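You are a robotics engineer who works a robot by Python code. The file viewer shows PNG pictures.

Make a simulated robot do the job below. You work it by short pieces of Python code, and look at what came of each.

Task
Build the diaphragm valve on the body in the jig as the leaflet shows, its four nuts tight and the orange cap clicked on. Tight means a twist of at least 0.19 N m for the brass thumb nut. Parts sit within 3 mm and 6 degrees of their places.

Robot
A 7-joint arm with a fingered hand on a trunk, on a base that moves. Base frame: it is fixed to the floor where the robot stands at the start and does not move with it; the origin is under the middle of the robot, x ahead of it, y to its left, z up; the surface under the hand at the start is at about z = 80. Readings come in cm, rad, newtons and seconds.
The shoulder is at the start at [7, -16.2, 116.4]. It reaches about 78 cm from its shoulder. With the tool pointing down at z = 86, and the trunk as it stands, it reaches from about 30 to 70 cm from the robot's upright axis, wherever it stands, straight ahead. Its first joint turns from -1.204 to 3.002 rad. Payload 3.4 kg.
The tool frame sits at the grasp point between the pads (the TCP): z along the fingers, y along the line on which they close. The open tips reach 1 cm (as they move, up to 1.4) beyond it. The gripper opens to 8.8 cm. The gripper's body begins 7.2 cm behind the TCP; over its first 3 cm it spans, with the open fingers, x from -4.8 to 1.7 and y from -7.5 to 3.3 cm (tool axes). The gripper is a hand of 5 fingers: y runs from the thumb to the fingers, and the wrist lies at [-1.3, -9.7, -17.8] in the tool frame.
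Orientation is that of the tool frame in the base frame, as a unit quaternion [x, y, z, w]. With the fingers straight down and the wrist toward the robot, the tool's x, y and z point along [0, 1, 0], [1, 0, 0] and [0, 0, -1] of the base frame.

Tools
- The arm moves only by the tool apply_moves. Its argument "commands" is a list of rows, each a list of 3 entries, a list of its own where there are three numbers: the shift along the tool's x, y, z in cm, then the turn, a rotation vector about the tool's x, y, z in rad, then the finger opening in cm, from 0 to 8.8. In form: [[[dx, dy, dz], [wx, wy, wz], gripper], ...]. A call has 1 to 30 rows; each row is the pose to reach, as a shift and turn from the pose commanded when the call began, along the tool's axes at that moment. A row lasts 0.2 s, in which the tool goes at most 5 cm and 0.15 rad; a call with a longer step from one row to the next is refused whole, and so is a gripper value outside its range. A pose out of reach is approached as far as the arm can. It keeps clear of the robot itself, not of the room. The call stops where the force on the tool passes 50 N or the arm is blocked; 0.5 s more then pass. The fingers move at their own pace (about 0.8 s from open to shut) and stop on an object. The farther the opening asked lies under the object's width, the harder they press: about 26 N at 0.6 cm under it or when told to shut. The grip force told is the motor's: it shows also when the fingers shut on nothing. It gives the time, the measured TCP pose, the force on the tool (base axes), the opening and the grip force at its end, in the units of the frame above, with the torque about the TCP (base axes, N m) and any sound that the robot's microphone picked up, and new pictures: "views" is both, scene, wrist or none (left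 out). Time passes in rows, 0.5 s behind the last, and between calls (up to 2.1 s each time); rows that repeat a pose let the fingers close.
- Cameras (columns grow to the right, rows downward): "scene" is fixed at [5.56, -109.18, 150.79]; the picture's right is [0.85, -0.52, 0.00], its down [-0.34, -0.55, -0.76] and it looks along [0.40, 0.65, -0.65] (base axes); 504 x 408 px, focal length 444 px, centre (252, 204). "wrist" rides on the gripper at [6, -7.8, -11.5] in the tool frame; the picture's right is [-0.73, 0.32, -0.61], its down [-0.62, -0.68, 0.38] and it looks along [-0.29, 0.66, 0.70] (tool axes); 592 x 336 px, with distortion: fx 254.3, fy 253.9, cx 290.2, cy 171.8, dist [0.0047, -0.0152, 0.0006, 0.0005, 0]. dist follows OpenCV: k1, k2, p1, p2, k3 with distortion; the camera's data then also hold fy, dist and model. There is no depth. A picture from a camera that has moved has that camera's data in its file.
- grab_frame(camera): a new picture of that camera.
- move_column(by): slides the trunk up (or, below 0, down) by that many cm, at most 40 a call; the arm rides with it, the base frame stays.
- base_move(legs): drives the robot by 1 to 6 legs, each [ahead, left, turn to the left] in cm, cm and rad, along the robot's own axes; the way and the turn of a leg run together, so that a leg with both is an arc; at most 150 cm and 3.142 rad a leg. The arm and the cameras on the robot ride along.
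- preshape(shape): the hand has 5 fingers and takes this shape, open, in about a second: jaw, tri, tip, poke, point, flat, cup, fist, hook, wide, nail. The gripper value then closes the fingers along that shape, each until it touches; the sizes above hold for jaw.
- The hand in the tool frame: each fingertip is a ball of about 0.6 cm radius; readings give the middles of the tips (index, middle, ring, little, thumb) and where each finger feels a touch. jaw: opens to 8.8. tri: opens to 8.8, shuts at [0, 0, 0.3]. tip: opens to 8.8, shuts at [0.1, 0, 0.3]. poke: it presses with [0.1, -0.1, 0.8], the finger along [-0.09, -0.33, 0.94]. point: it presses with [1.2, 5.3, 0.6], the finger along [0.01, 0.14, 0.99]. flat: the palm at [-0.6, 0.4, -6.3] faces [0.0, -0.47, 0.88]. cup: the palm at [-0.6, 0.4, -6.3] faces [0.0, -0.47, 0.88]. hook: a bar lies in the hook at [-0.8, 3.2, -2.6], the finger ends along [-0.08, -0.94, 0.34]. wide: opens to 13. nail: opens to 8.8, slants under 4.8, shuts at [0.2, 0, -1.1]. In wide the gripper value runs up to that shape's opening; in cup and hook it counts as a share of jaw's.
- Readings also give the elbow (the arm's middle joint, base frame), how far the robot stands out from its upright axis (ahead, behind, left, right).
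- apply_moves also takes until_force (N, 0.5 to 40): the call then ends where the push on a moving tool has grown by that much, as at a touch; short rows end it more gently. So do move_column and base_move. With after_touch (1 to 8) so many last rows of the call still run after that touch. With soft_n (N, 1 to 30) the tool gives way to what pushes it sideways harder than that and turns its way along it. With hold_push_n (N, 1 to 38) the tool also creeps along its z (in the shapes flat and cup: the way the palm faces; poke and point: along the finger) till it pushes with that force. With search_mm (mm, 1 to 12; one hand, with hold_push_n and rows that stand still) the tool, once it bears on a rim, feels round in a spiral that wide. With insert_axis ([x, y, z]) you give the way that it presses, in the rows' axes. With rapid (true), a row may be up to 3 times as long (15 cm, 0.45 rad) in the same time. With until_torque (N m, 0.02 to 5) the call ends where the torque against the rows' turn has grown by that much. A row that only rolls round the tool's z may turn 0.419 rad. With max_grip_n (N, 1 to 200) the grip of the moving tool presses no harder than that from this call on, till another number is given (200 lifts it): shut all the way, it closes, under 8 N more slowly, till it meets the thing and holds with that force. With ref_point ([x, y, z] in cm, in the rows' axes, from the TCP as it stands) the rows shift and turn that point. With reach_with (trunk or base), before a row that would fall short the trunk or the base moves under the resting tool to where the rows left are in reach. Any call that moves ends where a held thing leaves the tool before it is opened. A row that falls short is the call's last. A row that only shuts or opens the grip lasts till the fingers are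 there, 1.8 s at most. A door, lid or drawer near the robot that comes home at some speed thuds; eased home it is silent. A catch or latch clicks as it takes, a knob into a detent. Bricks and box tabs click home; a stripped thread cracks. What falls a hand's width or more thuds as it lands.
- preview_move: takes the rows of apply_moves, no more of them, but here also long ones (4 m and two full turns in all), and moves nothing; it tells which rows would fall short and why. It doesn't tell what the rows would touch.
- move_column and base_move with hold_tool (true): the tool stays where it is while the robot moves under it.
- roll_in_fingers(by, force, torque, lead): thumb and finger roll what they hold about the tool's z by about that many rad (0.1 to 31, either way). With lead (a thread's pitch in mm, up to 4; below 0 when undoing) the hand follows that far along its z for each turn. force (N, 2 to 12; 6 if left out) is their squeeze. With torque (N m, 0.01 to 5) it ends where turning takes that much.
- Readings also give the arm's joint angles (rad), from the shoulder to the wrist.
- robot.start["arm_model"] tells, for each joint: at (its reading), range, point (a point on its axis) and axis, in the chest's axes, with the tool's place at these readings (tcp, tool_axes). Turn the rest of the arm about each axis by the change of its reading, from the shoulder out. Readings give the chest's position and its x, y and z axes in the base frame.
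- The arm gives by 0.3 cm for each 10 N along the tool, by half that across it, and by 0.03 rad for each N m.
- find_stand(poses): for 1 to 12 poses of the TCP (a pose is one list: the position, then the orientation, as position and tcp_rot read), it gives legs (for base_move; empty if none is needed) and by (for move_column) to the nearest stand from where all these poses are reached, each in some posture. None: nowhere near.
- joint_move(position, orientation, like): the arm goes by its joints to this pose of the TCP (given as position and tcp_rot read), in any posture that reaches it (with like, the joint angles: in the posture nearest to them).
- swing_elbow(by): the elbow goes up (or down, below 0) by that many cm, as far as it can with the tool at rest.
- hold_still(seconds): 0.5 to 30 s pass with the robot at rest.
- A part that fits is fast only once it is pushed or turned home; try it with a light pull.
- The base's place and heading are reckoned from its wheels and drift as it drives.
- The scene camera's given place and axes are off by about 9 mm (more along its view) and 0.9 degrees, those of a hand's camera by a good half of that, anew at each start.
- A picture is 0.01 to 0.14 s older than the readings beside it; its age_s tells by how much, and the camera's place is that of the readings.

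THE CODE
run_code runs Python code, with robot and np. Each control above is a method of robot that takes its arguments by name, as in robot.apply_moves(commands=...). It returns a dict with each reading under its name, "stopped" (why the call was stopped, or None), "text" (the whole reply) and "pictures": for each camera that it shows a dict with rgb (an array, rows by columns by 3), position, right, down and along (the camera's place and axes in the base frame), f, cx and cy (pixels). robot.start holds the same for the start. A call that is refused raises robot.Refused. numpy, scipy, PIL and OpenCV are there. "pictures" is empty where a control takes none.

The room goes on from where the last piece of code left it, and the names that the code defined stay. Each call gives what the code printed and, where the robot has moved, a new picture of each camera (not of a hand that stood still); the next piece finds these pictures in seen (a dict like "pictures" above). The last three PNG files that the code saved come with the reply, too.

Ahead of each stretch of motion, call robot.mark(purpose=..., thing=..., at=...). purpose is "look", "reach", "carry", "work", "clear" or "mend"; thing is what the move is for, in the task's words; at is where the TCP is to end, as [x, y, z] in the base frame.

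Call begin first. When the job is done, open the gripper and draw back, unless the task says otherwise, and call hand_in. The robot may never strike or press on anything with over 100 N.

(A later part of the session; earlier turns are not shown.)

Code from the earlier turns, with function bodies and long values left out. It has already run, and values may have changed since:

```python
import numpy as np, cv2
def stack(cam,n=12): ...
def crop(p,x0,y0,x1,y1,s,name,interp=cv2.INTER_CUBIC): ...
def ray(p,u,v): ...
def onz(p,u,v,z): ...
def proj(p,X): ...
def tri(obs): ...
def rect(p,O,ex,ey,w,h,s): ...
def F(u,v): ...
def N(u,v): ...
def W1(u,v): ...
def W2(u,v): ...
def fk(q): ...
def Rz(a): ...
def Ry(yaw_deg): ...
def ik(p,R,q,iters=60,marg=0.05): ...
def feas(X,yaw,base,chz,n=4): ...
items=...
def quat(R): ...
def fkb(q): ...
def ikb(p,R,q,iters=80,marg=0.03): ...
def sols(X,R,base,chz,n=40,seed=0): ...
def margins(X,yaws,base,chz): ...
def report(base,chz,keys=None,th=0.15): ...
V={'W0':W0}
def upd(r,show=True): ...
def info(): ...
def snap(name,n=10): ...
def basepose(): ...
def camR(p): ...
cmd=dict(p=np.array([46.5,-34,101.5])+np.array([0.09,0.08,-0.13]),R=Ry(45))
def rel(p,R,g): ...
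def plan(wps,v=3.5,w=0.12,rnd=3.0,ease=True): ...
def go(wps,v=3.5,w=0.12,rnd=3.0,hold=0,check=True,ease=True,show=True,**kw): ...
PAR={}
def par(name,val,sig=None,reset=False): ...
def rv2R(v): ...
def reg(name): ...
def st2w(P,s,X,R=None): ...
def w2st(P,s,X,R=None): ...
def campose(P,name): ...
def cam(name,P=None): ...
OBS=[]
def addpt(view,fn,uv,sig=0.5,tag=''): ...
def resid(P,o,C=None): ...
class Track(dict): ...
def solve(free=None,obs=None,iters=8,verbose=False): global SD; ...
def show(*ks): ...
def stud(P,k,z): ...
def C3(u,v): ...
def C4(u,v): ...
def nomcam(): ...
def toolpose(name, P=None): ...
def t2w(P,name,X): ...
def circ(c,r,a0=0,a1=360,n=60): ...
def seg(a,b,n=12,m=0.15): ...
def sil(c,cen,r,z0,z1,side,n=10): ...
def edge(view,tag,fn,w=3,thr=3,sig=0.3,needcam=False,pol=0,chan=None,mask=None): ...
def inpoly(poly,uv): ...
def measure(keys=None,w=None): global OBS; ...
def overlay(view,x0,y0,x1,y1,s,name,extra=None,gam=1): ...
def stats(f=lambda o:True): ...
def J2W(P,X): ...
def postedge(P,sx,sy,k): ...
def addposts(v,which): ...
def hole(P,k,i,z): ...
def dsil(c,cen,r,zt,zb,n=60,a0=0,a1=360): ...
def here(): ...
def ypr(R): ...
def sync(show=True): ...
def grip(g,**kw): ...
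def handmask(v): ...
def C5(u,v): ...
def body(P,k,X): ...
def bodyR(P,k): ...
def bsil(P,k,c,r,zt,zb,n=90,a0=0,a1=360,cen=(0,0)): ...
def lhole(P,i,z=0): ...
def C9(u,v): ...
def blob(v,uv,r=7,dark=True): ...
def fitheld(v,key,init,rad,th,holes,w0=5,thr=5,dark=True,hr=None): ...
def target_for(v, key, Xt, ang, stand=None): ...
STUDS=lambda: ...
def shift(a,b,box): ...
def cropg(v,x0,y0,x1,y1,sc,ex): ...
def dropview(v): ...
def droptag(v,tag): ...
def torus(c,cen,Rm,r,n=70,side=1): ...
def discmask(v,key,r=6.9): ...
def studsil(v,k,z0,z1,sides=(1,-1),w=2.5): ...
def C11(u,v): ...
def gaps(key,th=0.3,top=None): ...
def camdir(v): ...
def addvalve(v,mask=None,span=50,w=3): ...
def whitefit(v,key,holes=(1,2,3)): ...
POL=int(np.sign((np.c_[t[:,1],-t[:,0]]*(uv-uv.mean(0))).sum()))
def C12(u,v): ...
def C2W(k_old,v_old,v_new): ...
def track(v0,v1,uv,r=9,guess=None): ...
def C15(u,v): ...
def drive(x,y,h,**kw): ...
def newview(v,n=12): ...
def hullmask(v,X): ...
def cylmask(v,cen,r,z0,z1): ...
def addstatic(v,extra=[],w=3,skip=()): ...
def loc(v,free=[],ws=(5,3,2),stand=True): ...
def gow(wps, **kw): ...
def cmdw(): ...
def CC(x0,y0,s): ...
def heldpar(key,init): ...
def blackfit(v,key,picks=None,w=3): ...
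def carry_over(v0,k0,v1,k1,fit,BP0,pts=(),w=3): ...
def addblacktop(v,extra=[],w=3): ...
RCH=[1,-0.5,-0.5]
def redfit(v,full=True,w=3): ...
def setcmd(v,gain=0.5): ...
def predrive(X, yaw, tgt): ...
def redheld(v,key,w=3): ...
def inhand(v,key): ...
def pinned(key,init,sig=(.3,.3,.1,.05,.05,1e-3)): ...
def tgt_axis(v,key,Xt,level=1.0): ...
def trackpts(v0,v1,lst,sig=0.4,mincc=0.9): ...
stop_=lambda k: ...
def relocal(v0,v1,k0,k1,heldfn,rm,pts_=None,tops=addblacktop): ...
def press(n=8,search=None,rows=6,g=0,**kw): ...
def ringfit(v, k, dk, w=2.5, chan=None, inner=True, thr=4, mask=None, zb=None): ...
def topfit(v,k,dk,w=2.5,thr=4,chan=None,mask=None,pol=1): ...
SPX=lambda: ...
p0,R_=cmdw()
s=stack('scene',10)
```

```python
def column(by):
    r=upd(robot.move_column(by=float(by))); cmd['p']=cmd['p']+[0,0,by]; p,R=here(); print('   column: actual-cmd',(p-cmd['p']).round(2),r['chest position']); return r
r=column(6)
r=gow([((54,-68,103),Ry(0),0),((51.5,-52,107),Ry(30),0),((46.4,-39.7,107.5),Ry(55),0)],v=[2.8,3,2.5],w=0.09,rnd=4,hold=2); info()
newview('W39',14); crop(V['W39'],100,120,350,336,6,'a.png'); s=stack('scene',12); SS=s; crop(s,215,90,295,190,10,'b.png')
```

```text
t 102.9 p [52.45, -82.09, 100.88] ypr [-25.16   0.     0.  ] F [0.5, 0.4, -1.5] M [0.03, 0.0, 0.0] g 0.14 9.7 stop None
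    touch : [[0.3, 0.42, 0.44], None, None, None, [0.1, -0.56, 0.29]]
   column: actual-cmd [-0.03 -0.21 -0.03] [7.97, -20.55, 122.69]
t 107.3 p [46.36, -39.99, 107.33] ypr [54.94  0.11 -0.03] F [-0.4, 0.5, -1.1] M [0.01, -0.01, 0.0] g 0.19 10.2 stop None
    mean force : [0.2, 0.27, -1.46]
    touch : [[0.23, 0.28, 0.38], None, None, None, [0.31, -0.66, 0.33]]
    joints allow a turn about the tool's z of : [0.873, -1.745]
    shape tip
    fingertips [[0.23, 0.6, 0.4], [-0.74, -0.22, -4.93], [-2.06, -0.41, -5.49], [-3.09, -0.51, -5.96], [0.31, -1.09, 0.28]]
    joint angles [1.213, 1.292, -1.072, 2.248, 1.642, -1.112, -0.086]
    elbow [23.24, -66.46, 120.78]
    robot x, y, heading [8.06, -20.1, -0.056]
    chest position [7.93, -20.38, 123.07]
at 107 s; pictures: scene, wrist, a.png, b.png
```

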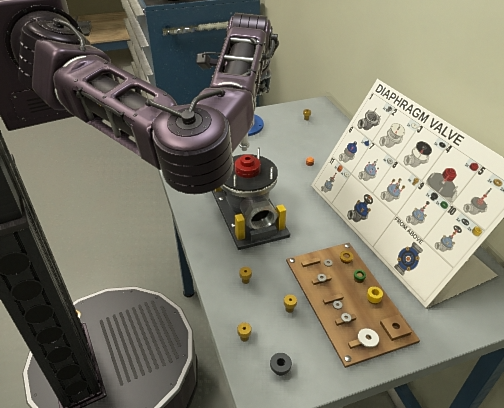

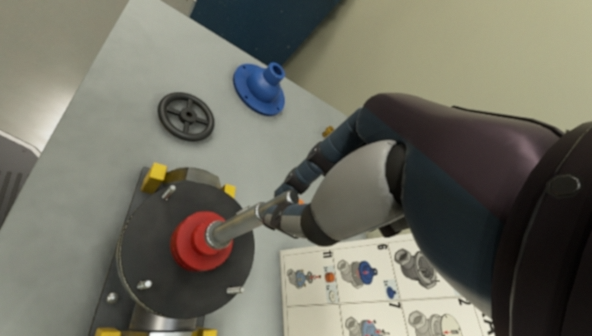

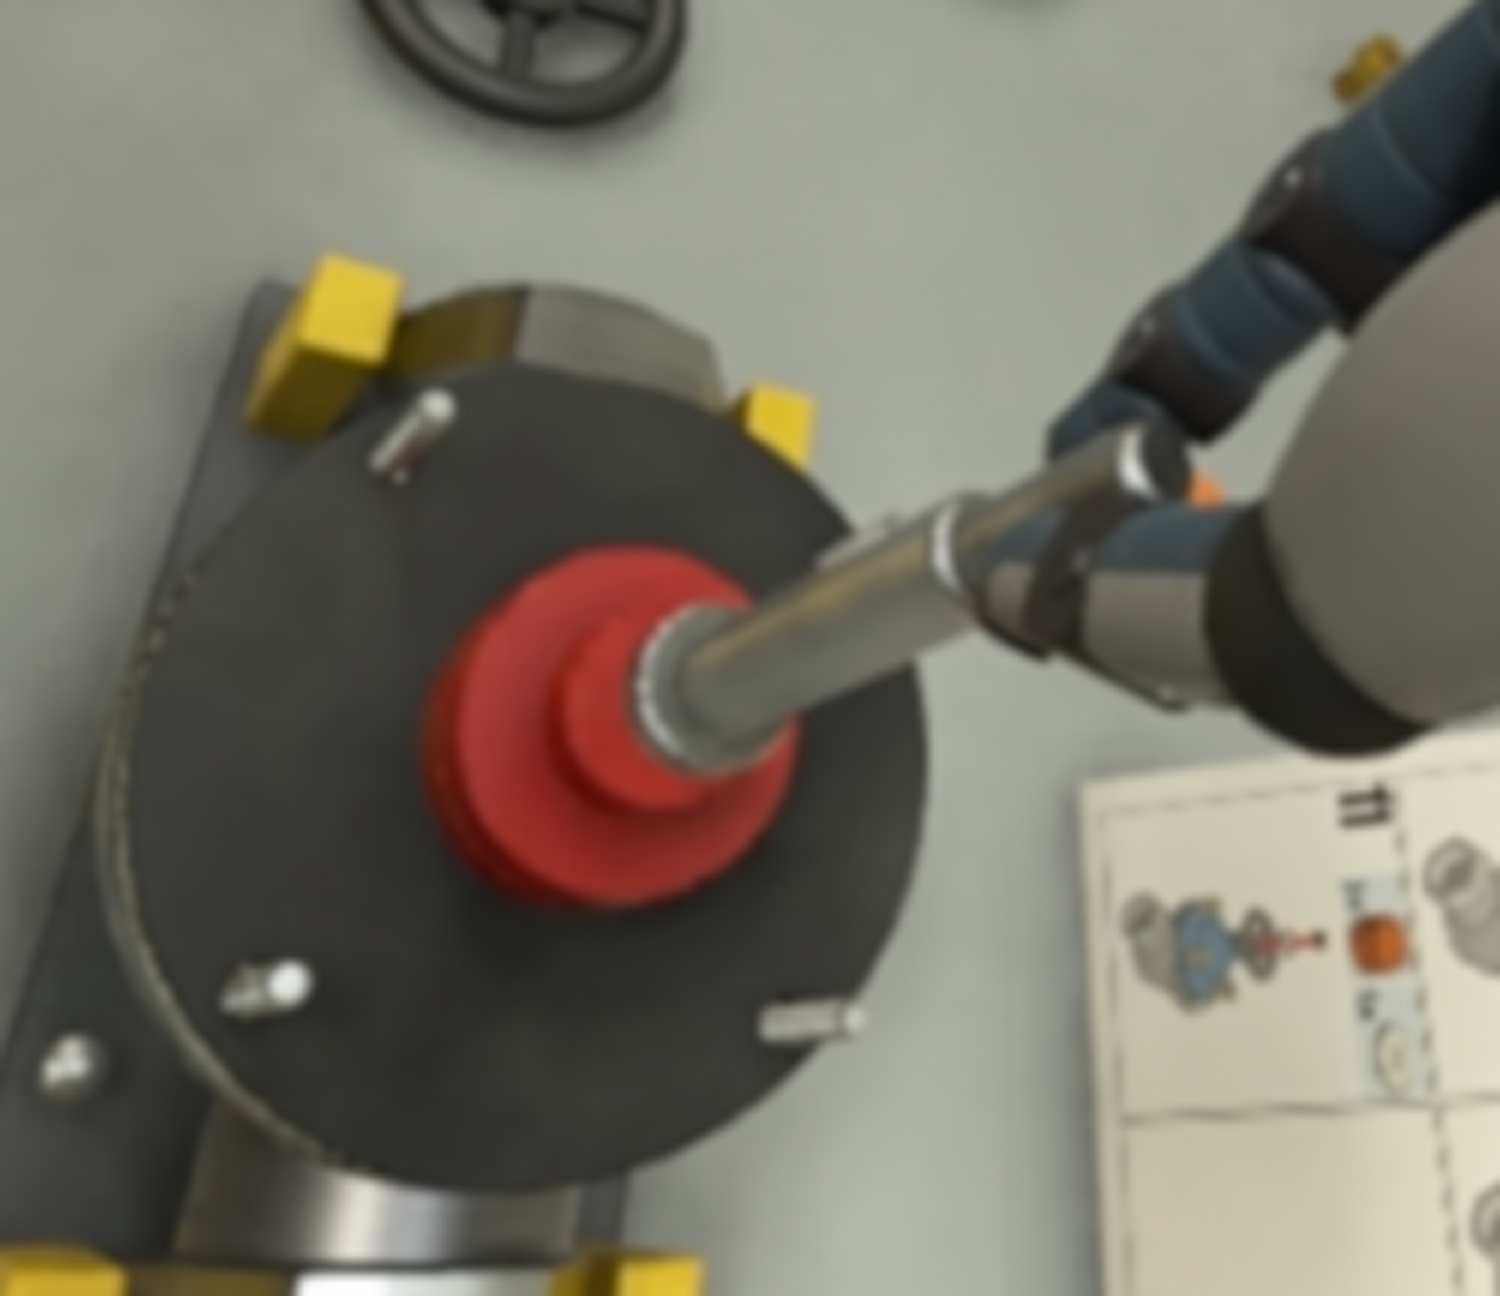

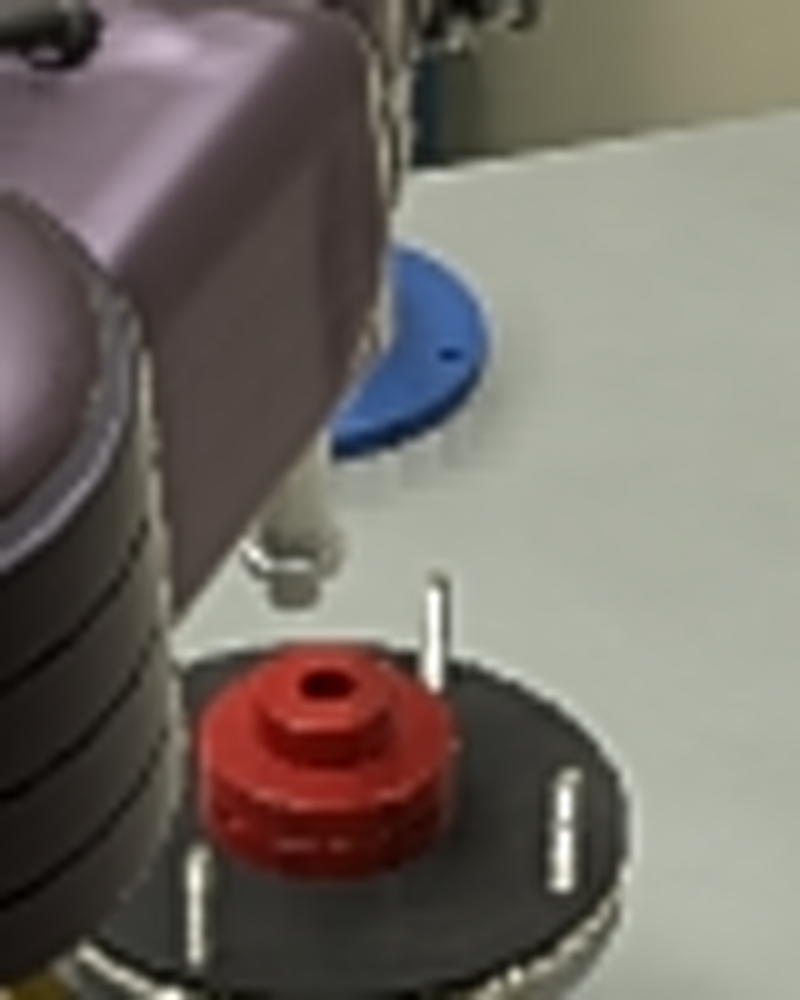

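```python
def newscene(v,n=12,p=None):
    p=p or stack('scene',n); p['stand']=None; V[v]=p; reg(v)
def bcyl(P,k,c,r,z0,z1,sd,n=10):
    o=bodyR(P,k).T@(c['position']-P[k][:3]); return body(P,k,sil({'position':o},(0,0),r,z0,z1,sd,n))
LS=PAR['spd'][5]-PAR['spd'][1]
def spheld(v,key,w=3,top=None):
    a=camdir(v)
    edge(v,'held_c',lambda P:body(P,key,circ([0,0,0],P['spd'][0],a-120,a+120,30)),w=w,thr=5,chan=[-1,0.5,0.5],pol=-POL)
    for sd in (1,-1): edge(v,'held_s%d'%sd,(lambda P,c,sd=sd:bcyl(P,key,c,0.7,1.5,5.2,sd,12)),needcam=True,w=w,thr=4)
    if top is not None: addpt(v,lambda P:body(P,key,[0,0,LS]),top,0.4,'hh')
def addred(v,extra=[],w=3):
    h1=PAR['rd'][1]-PAR['table'][0]; h2=PAR['rd'][3]-PAR['table'][0]
    edge(v,'ron_o',lambda P,c:bsil(P,'ron',c,P['rd'][0],h1,0.05,n=70),needcam=True,w=w,thr=6,chan=RCH,pol=-POL,mask=extra+[hullmask(v,body(PAR,'ron',circ([0,0,h2],1.8)))])
def addtop2(v,extra=[]): addblacktop(v,extra+[cylmask(v,PAR['valve'],2.9,92,95.7)]); addred(v,extra)
v='W39'; c39=CC(100,120,6); o,R=toolpose(v); rm=[cylmask(v,o+[-0.3,0,0],1.6,o[2]-8.5,o[2]+1)]
addstatic(v,rm); addtop2(v,rm)
for k,uv in (('D',(289,983)),('A',(438,407)),('C',(854,1018))): addpt(v,stop_(k),c39(*uv),0.4,'man')
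addpt(v,'screw2',c39(72,1066),0.7); loc(v,ws=(3,2),stand=False)
o,R=toolpose(v); pinned('h39',[*(o+R@[0.5,-0.5,7.9]),0,0,0],(1,1,.15,.2,.2,1e-3))
addpt(v,lambda P:body(P,'h39',[0,0,0]),c39(712,688),1.0,'tmp'); spheld(v,'h39',top=c39(1165,462))
newscene('S39',p=SS); cs=CC(215,90,10)
h2=PAR['rd'][3]-PAR['table'][0]; off=np.array(cs(328,684))-proj(cam('S39'),body(PAR,'ron',[0,0,h2]))[0]; print('scene offset at red hole',off)
addpt('S39',lambda P:body(P,'h39',[0,0,-0.1]),np.array(cs(294,553))-off,0.25,'hh')
solve(free=['h39']); droptag(v,'tmp')
for w in (3,2): measure(lambda k:k[0]==v and k[1].startswith('held'),w=w); solve(free=['h39'])
show('h39'); print(inhand(v,'h39'),o,cmdw()[0],[resid(PAR,x).round(2) for x in OBS if x['tag']=='hh' and x['view'] in(v,'S39')])
SPH=lambda k:[body(PAR,k,circ([0,0,z],r,0,359)) for r,z in ((1.1,0),(0.7,6.1),(0.5,LS),(0.57,-1.4))]
overlay(v,160,170,320,290,9,'a.png',SPH('h39')); overlay('S39',230,130,270,170,24,'b.png',SPH('h39')+[body(PAR,'ron',circ([0,0,h2],0.61,0,359))])
```

```text
fit: n 296 median|r| 0.132
fit: n 288 median|r| 0.128
v_W39 [-0.153  -0.0169 -0.0934  0.0007 -0.0018 -0.0001] +- [0.016 0.02  0.016 0.001 0.    0.001]
scene offset at red hole [0.61096173 0.6833131 ]
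fit: n 6 median|r| 0.053
fit: n 55 median|r| 0.247
fit: n 54 median|r| 0.251
h39 [ 45.344 -40.155  99.668  -0.028   0.035  -0.   ] +- [0.023 0.01  0.059 0.003 0.005 0.001]
(array([ 0.57, -0.74,  7.73]), array([-1.6,  2. ])) [ 46.23086753 -39.87270569 107.39449859] [ 46.4 -39.7 107.5] [array([-0.06,  0.05]), array([-0.01,  0.27])]
at 107 s; pictures: a.png, b.png
```

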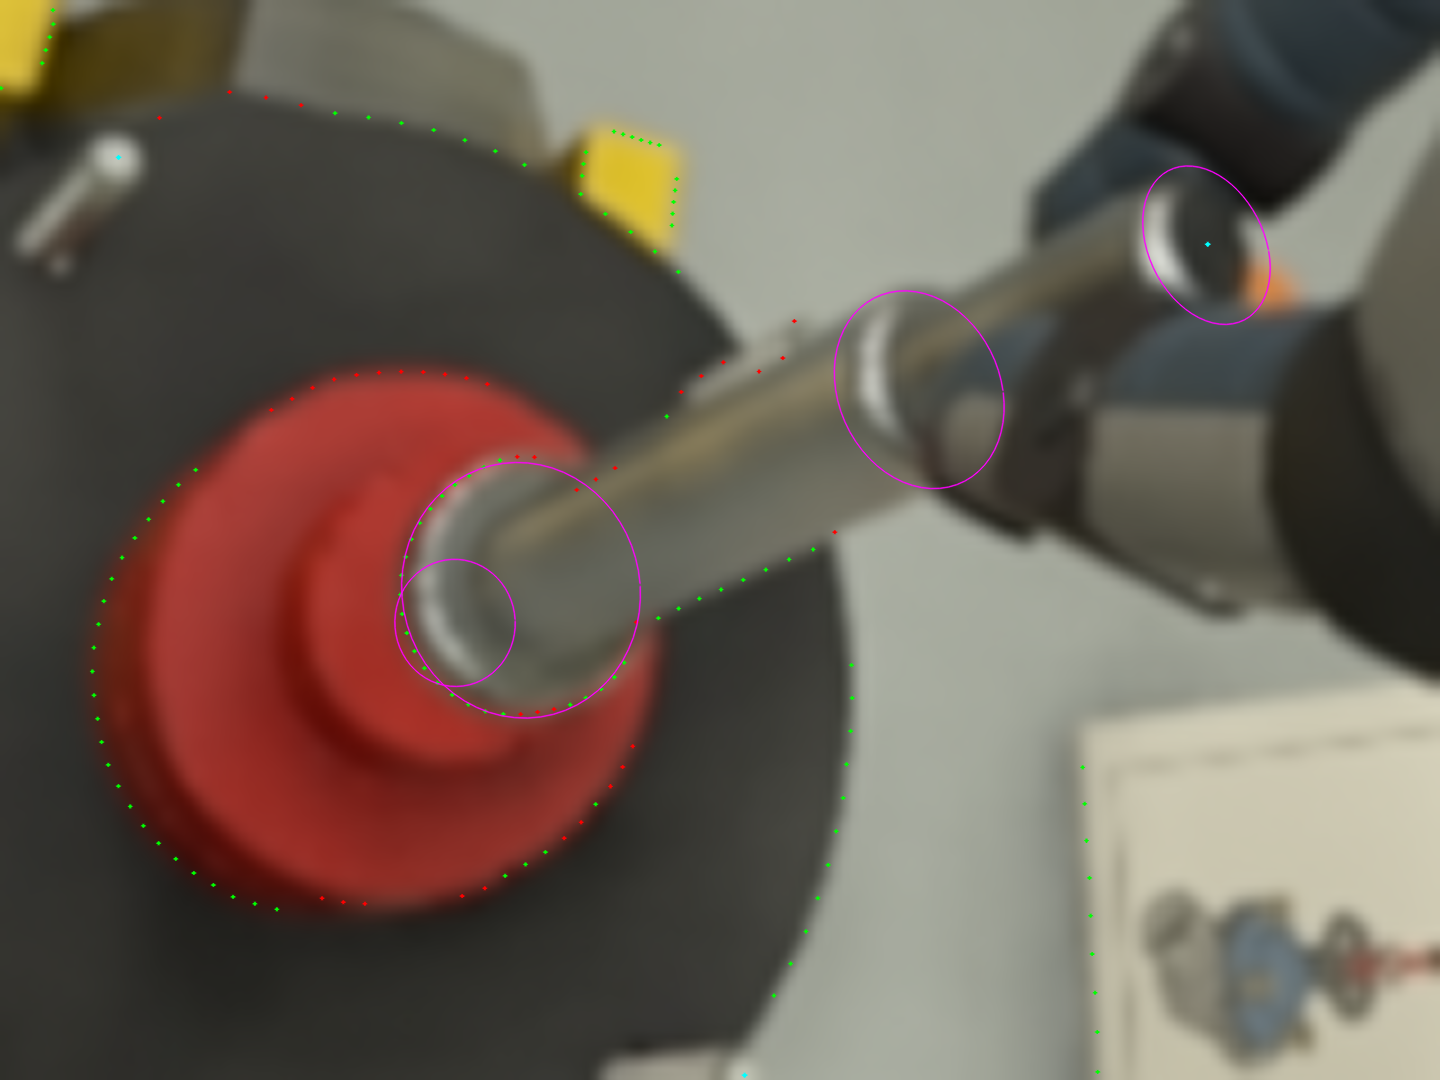

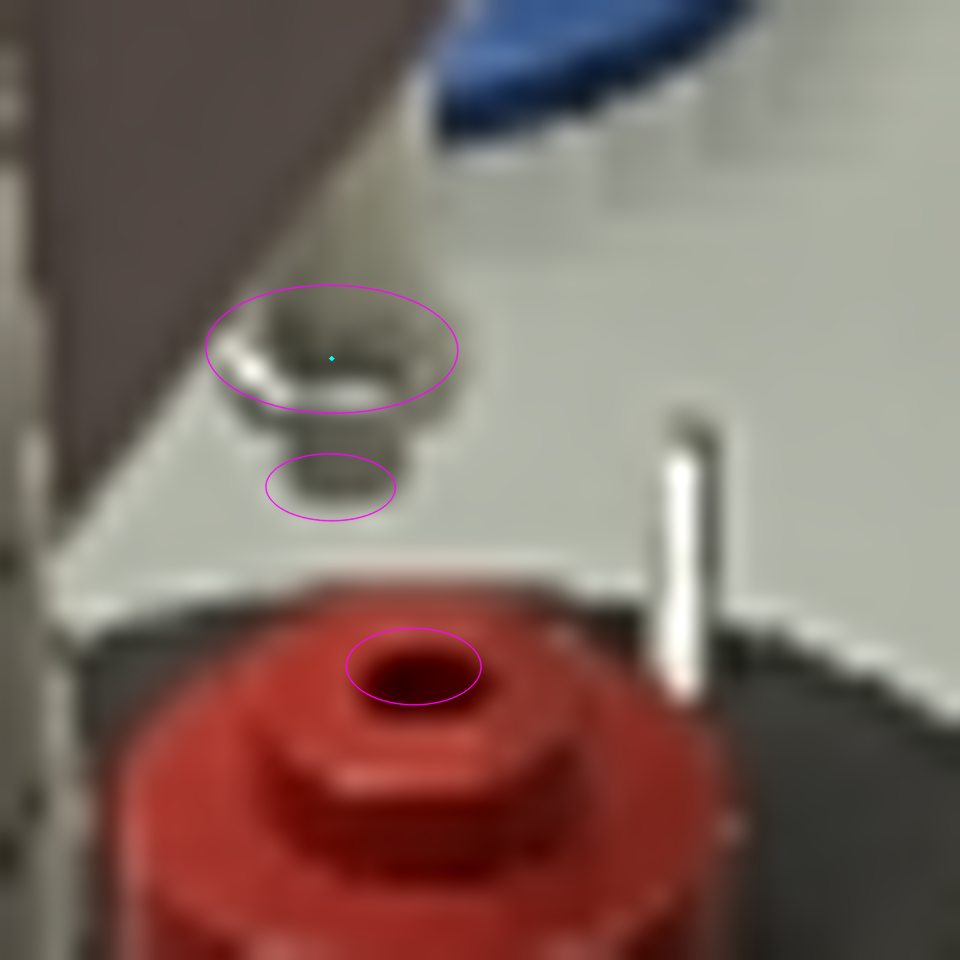

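```python
HOLE=body(PAR,'ron',[0,0,h2]); print(HOLE)
setcmd('W39',1.0)
Xt,Rt=tgt_axis('W39','h39',[HOLE[0],HOLE[1],HOLE[2]+1.55])
r=go([(Xt+[0,0,1],Rt,0),(Xt,Rt,0)],v=[0.8,0.5],w=0.03,rnd=2,hold=2)
v='W40'; newview(v,14); newscene('S40'); o,R=toolpose(v); rm=[cylmask(v,o+[-0.3,0,0],1.6,o[2]-8.5,o[2]+1)]
addstatic(v,rm); addtop2(v,rm); trackpts('W39',v,[('screw2',6),(stop_('A'),4),(stop_('D'),5),(stop_('C'),4)]); loc(v,ws=(3,2),stand=False)
pinned('h40',C2W('h39','W39',v),(.3,.3,.1,.1,.1,1e-3)); uv,cc=track('W39',v,c39(1165,462),6); print(uv,c39(1165,462)); spheld(v,'h40',top=uv)
for w in (3,2): measure(lambda k:k[0]==v and k[1].startswith('held'),w=w); solve(free=['h40'])
show('h40'); print(inhand(v,'h40'),toolpose(v)[0],cmdw()[0])
overlay(v,160,170,320,290,9,'a.png',SPH('h40')); overlay('S40',230,130,270,170,24,'b.png',SPH('h40')+[body(PAR,'ron',circ([0,0,h2],0.61,0,359))])
```

```text
[ 46.49788592 -39.58495914  95.59256125]
t 109.4 p [47.23, -39.55, 104.97] ypr [55.1  -2.27 -0.73] F [0.2, 0.7, -1.5] M [0.01, -0.02, -0.02] g 0.19 10.4 stop None
    mean force : [0.01, -0.11, -0.89]
    touch : [[0.33, 0.27, 0.42], None, None, None, [0.32, -0.73, 0.3]]
    joints allow a turn about the tool's z of : [0.873, -1.92]
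fit: n 271 median|r| 0.135
fit: n 266 median|r| 0.128
v_W40 [-0.0763 -0.0139 -0.0195  0.0007 -0.0006 -0.0005] +- [0.013 0.017 0.015 0.001 0.    0.001]
[293.48108 196.50381] (293.75, 196.58333333333331)
fit: n 52 median|r| 0.184
fit: n 48 median|r| 0.164
h40 [ 46.68  -39.527  97.124   0.009  -0.014   0.001] +- [0.03  0.014 0.07  0.003 0.005 0.001]
(array([ 0.49, -0.58,  7.75]), array([ 0.54, -0.82])) [ 47.14660403 -39.55199202 104.90096782] [ 47.11437148 -39.5192834  104.90029929]
at 109 s; pictures: scene, wrist, a.png, b.png
```

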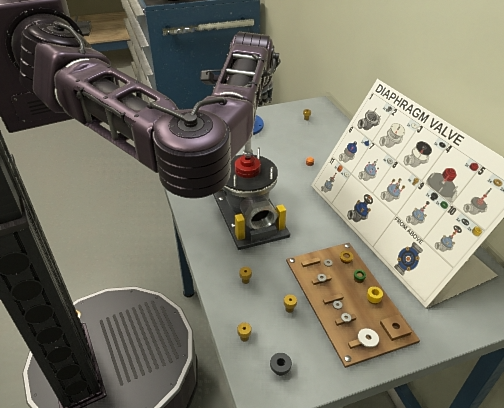

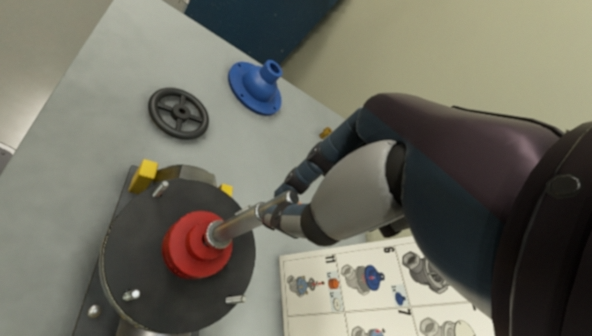

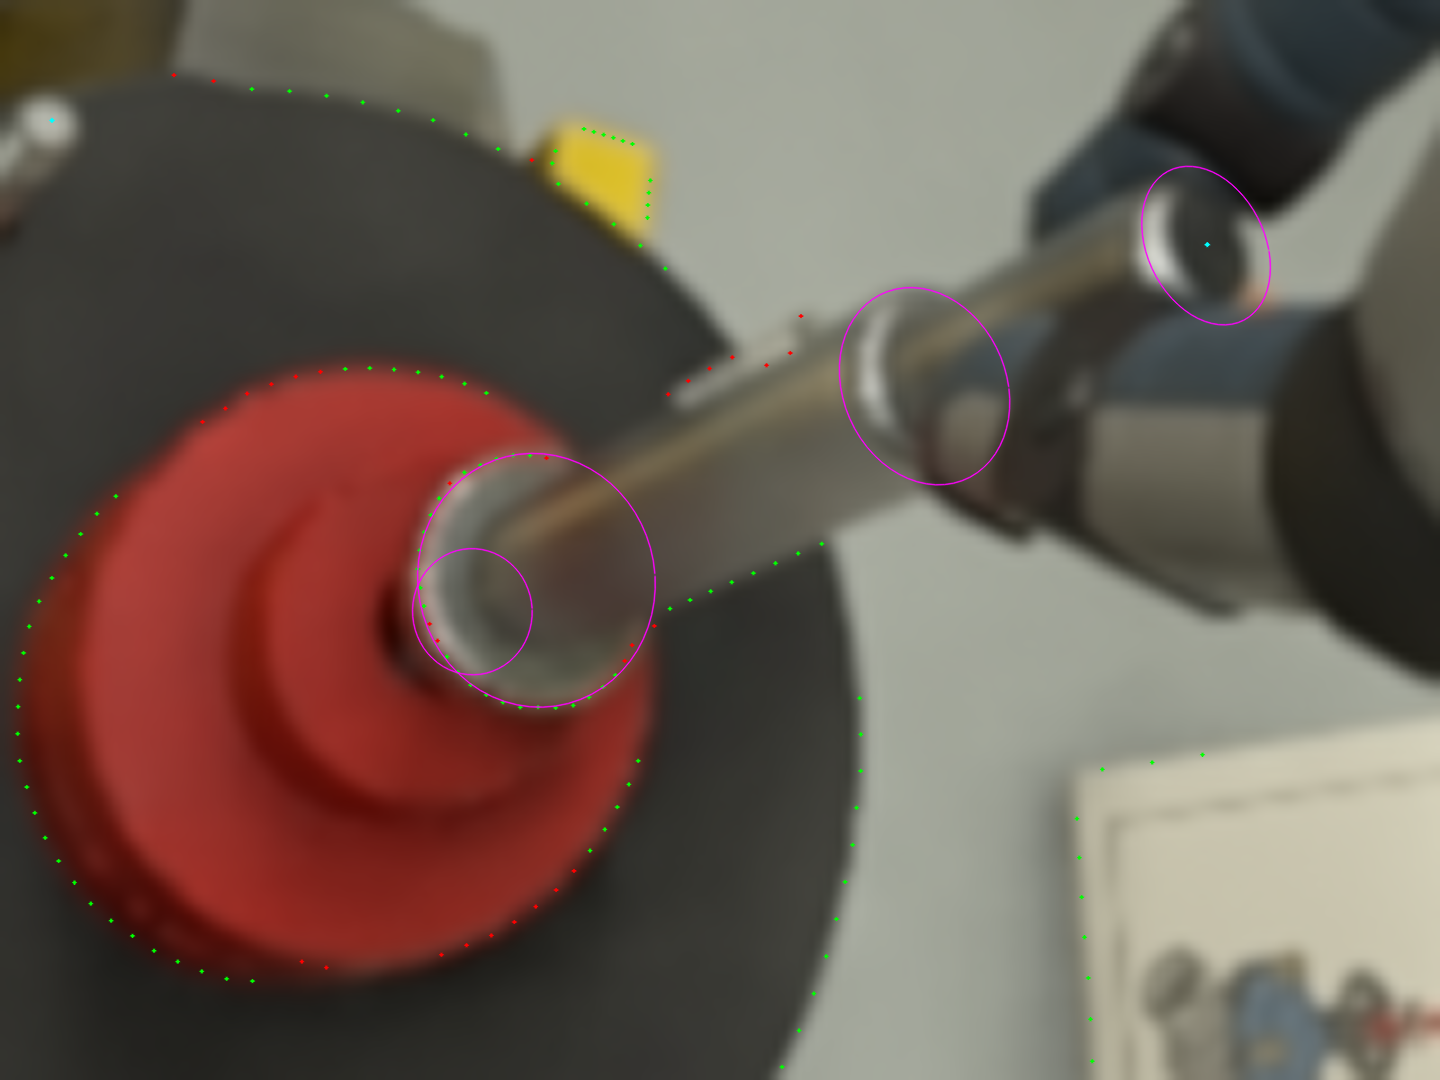

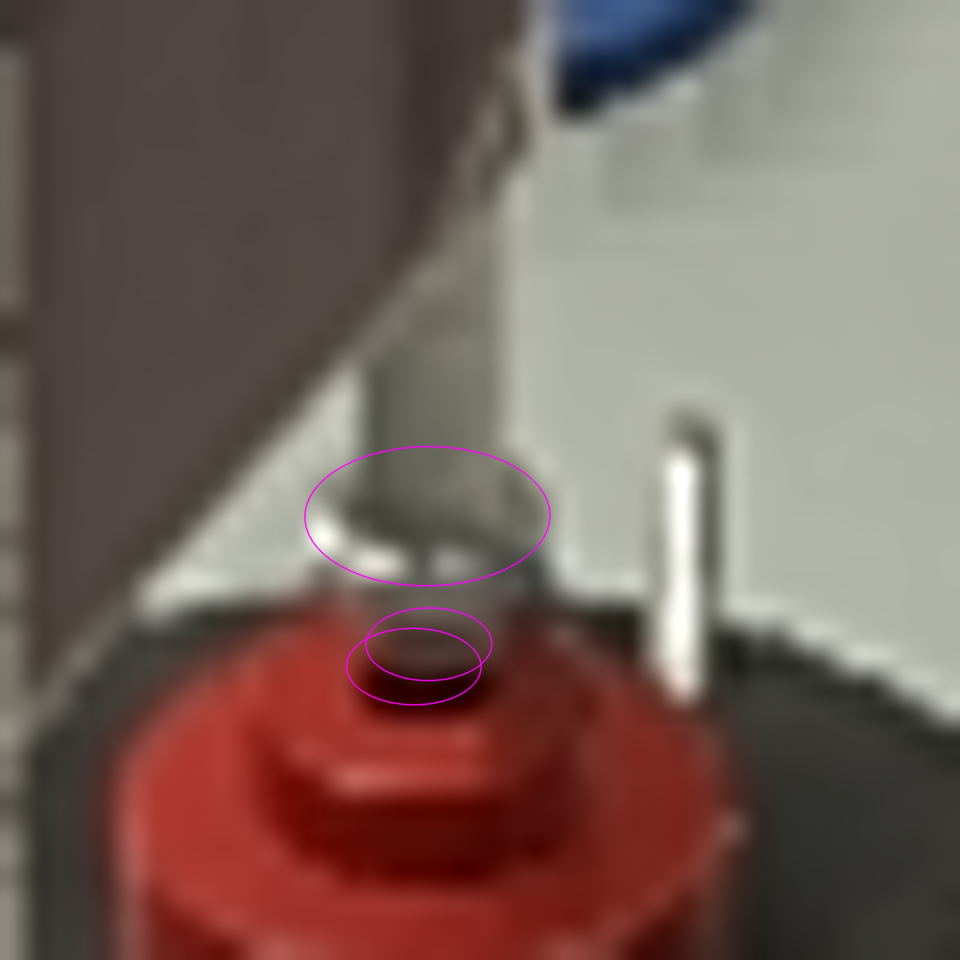

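```python
p0=cmd['p']+[-0.12,-0.035,0]
r=go([(p0+[0,0,-0.1],cmd['R'],0),(p0+[0,0,-1.6],cmd['R'],0)],v=[0.1,0.2],rnd=1,until_force=3); info()
v='W41'; newview(v,10); newscene('S41'); print(toolpose(v)[0])
crop(V[v],160,170,320,290,9,'a.png'); crop(V['S41'],230,130,270,170,24,'b.png')
```

```text
t 111.6 p [47.13, -39.61, 103.47] ypr [54.96 -2.27 -0.73] F [-0.5, 0.6, 0.8] M [-0.02, -0.01, 0.0] g 0.2 10.1 stop None
    touch : [[0.32, 0.29, 0.39], None, None, None, [0.15, -0.76, 0.28]]
    joints allow a turn about the tool's z of : [0.873, -2.094]
    shape tip
    fingertips [[0.37, 0.56, 0.42], [-0.74, -0.22, -4.93], [-2.06, -0.41, -5.49], [-3.09, -0.51, -5.96], [0.19, -1.15, 0.35]]
    joint angles [1.19, 1.307, -1.204, 2.238, 1.559, -0.948, -0.124]
    elbow [22.81, -66.31, 119.6]
    robot x, y, heading [8.06, -20.1, -0.056]
    chest position [7.98, -20.41, 122.74]
[ 47.11651252 -39.53959646 103.56674619]
at 112 s; pictures: scene, wrist, a.png, b.png
```

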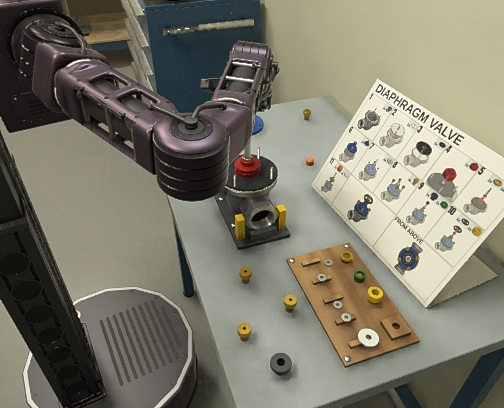

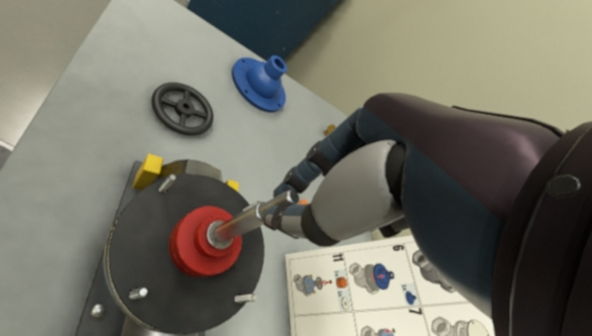

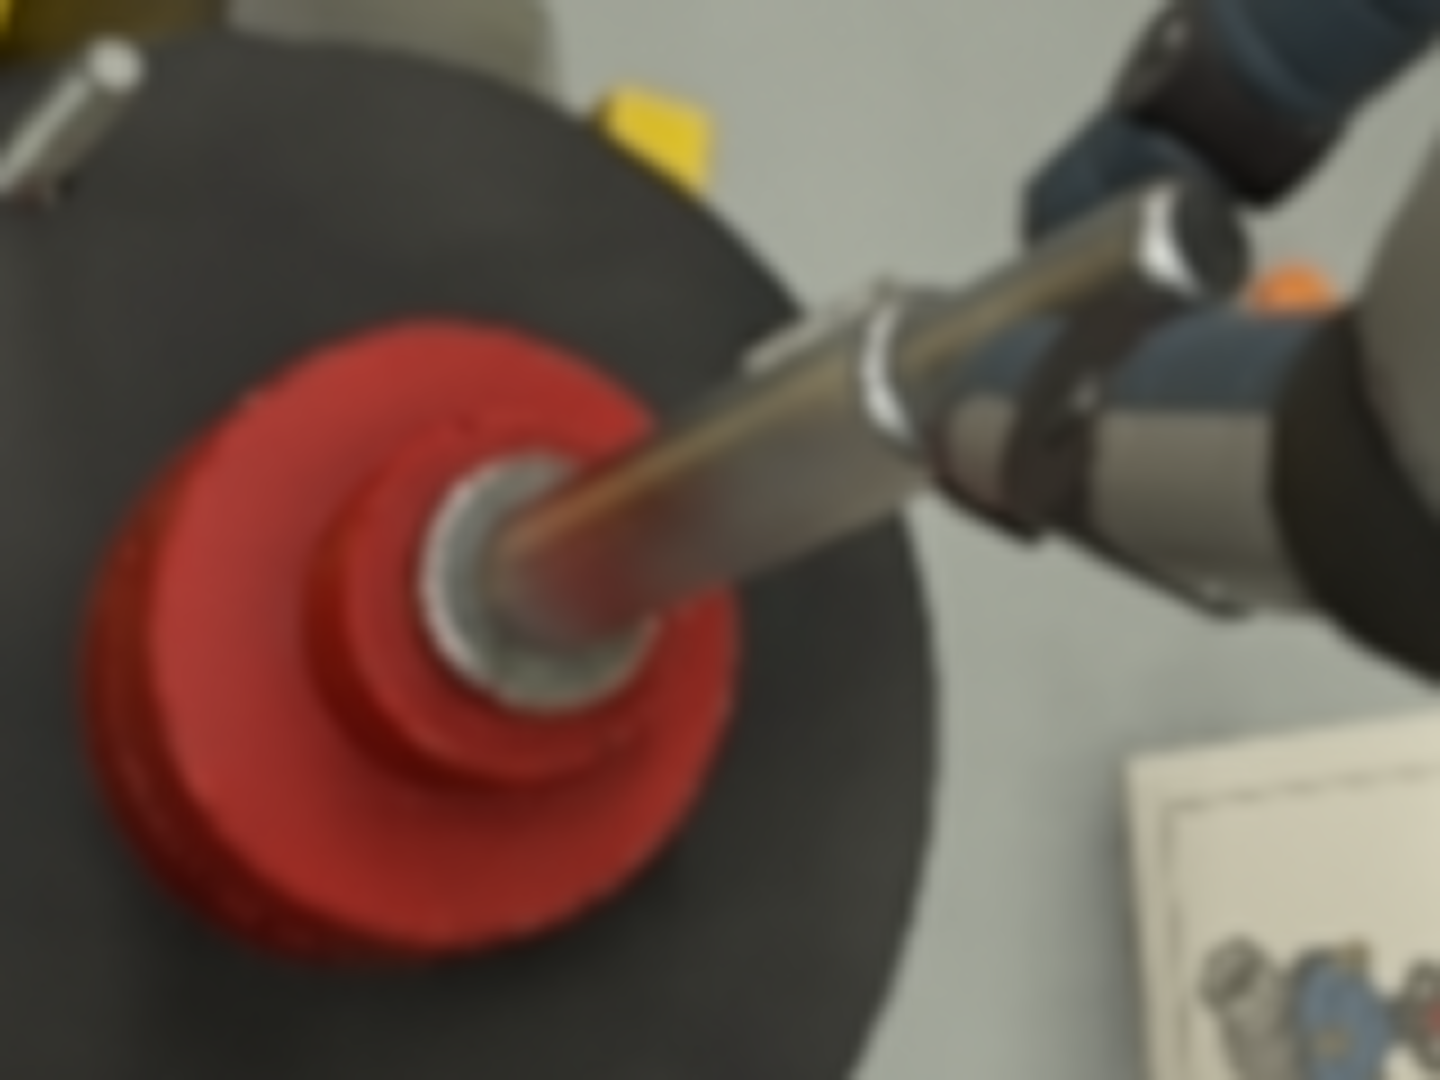

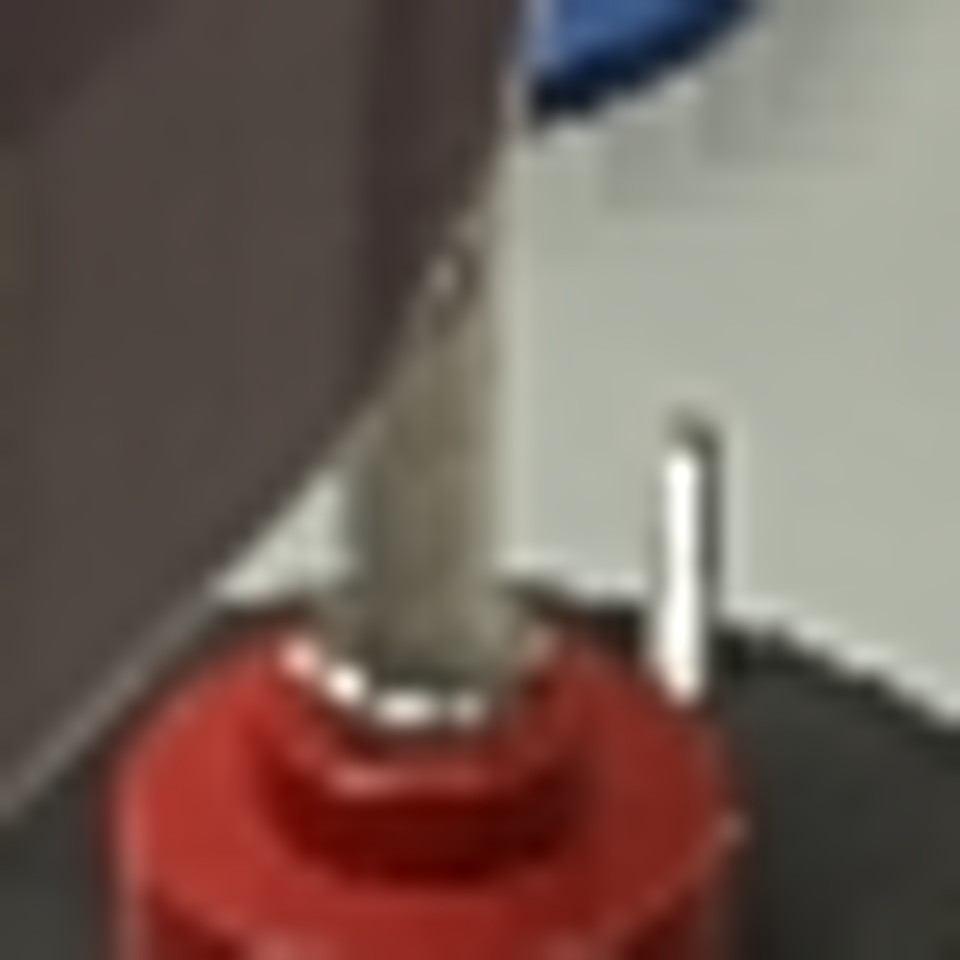

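```python
robot.mark(purpose='clear',thing='spindle',at=[47,-43,108])
p0,R_=cmdw(); p0=p0+[0,0,0.1]
r=gow([(p0,R_,2.6),(p0+[0,0,0.05],R_,3.0),(p0+[0,0,3.5],Ry(53),3.4),((48,-45,108),Ry(42),3.8)],v=[0.06,0.03,1.4,2.2],rnd=1.5)
newview('W42',12); newscene('S42'); crop(V['W42'],60,100,330,336,5,'a.png')
robot.mark(purpose='reach',thing='brass ring',at=[55.9,-64.45,82.2])
r=gow([((53,-57,100),Ry(25),4.2),((55.5,-64.3,90),Ry(10),4.2),((55.8,-64.45,86),Ry(10),4.2)],v=[3.5,3.2,2],hold=1); info()
newview('W43',14); crop(V['W43'],100,100,370,336,5,'b.png'); newscene('S43'); crop(V['S43'],215,110,285,200,10,'c.png')
```

```text
t 115.2 p [47.98, -44.91, 108.08] ypr [42.25  0.29  0.37] F [0.2, -0.6, 0.1] M [0.02, 0.01, -0.01] g 3.68 0.1 stop None
    joints allow a turn about the tool's z of : [0.873, -1.396]
t 118.0 p [55.99, -64.53, 85.93] ypr [10.3   0.32  0.03] F [0.7, -0.2, -0.4] M [-0.02, 0.0, 0.03] g 4.08 0.0 stop None
    joints allow a turn about the tool's z of : [0.0, 0.0]
    shape tip
    fingertips [[-0.02, 2.62, 0.22], [-0.67, -0.34, -4.03], [-2.16, -0.63, -4.71], [-3.07, -0.58, -5.24], [-0.02, -2.74, 0.23]]
    joint angles [0.902, 1.232, -1.333, 1.326, 1.621, -0.504, -0.258]
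    elbow [23.18, -65.3, 115.18]
    robot x, y, heading [8.06, -20.1, -0.056]
    chest position [7.85, -20.48, 122.67]
at 118 s; pictures: scene, wrist, a.png, b.png, c.png
```

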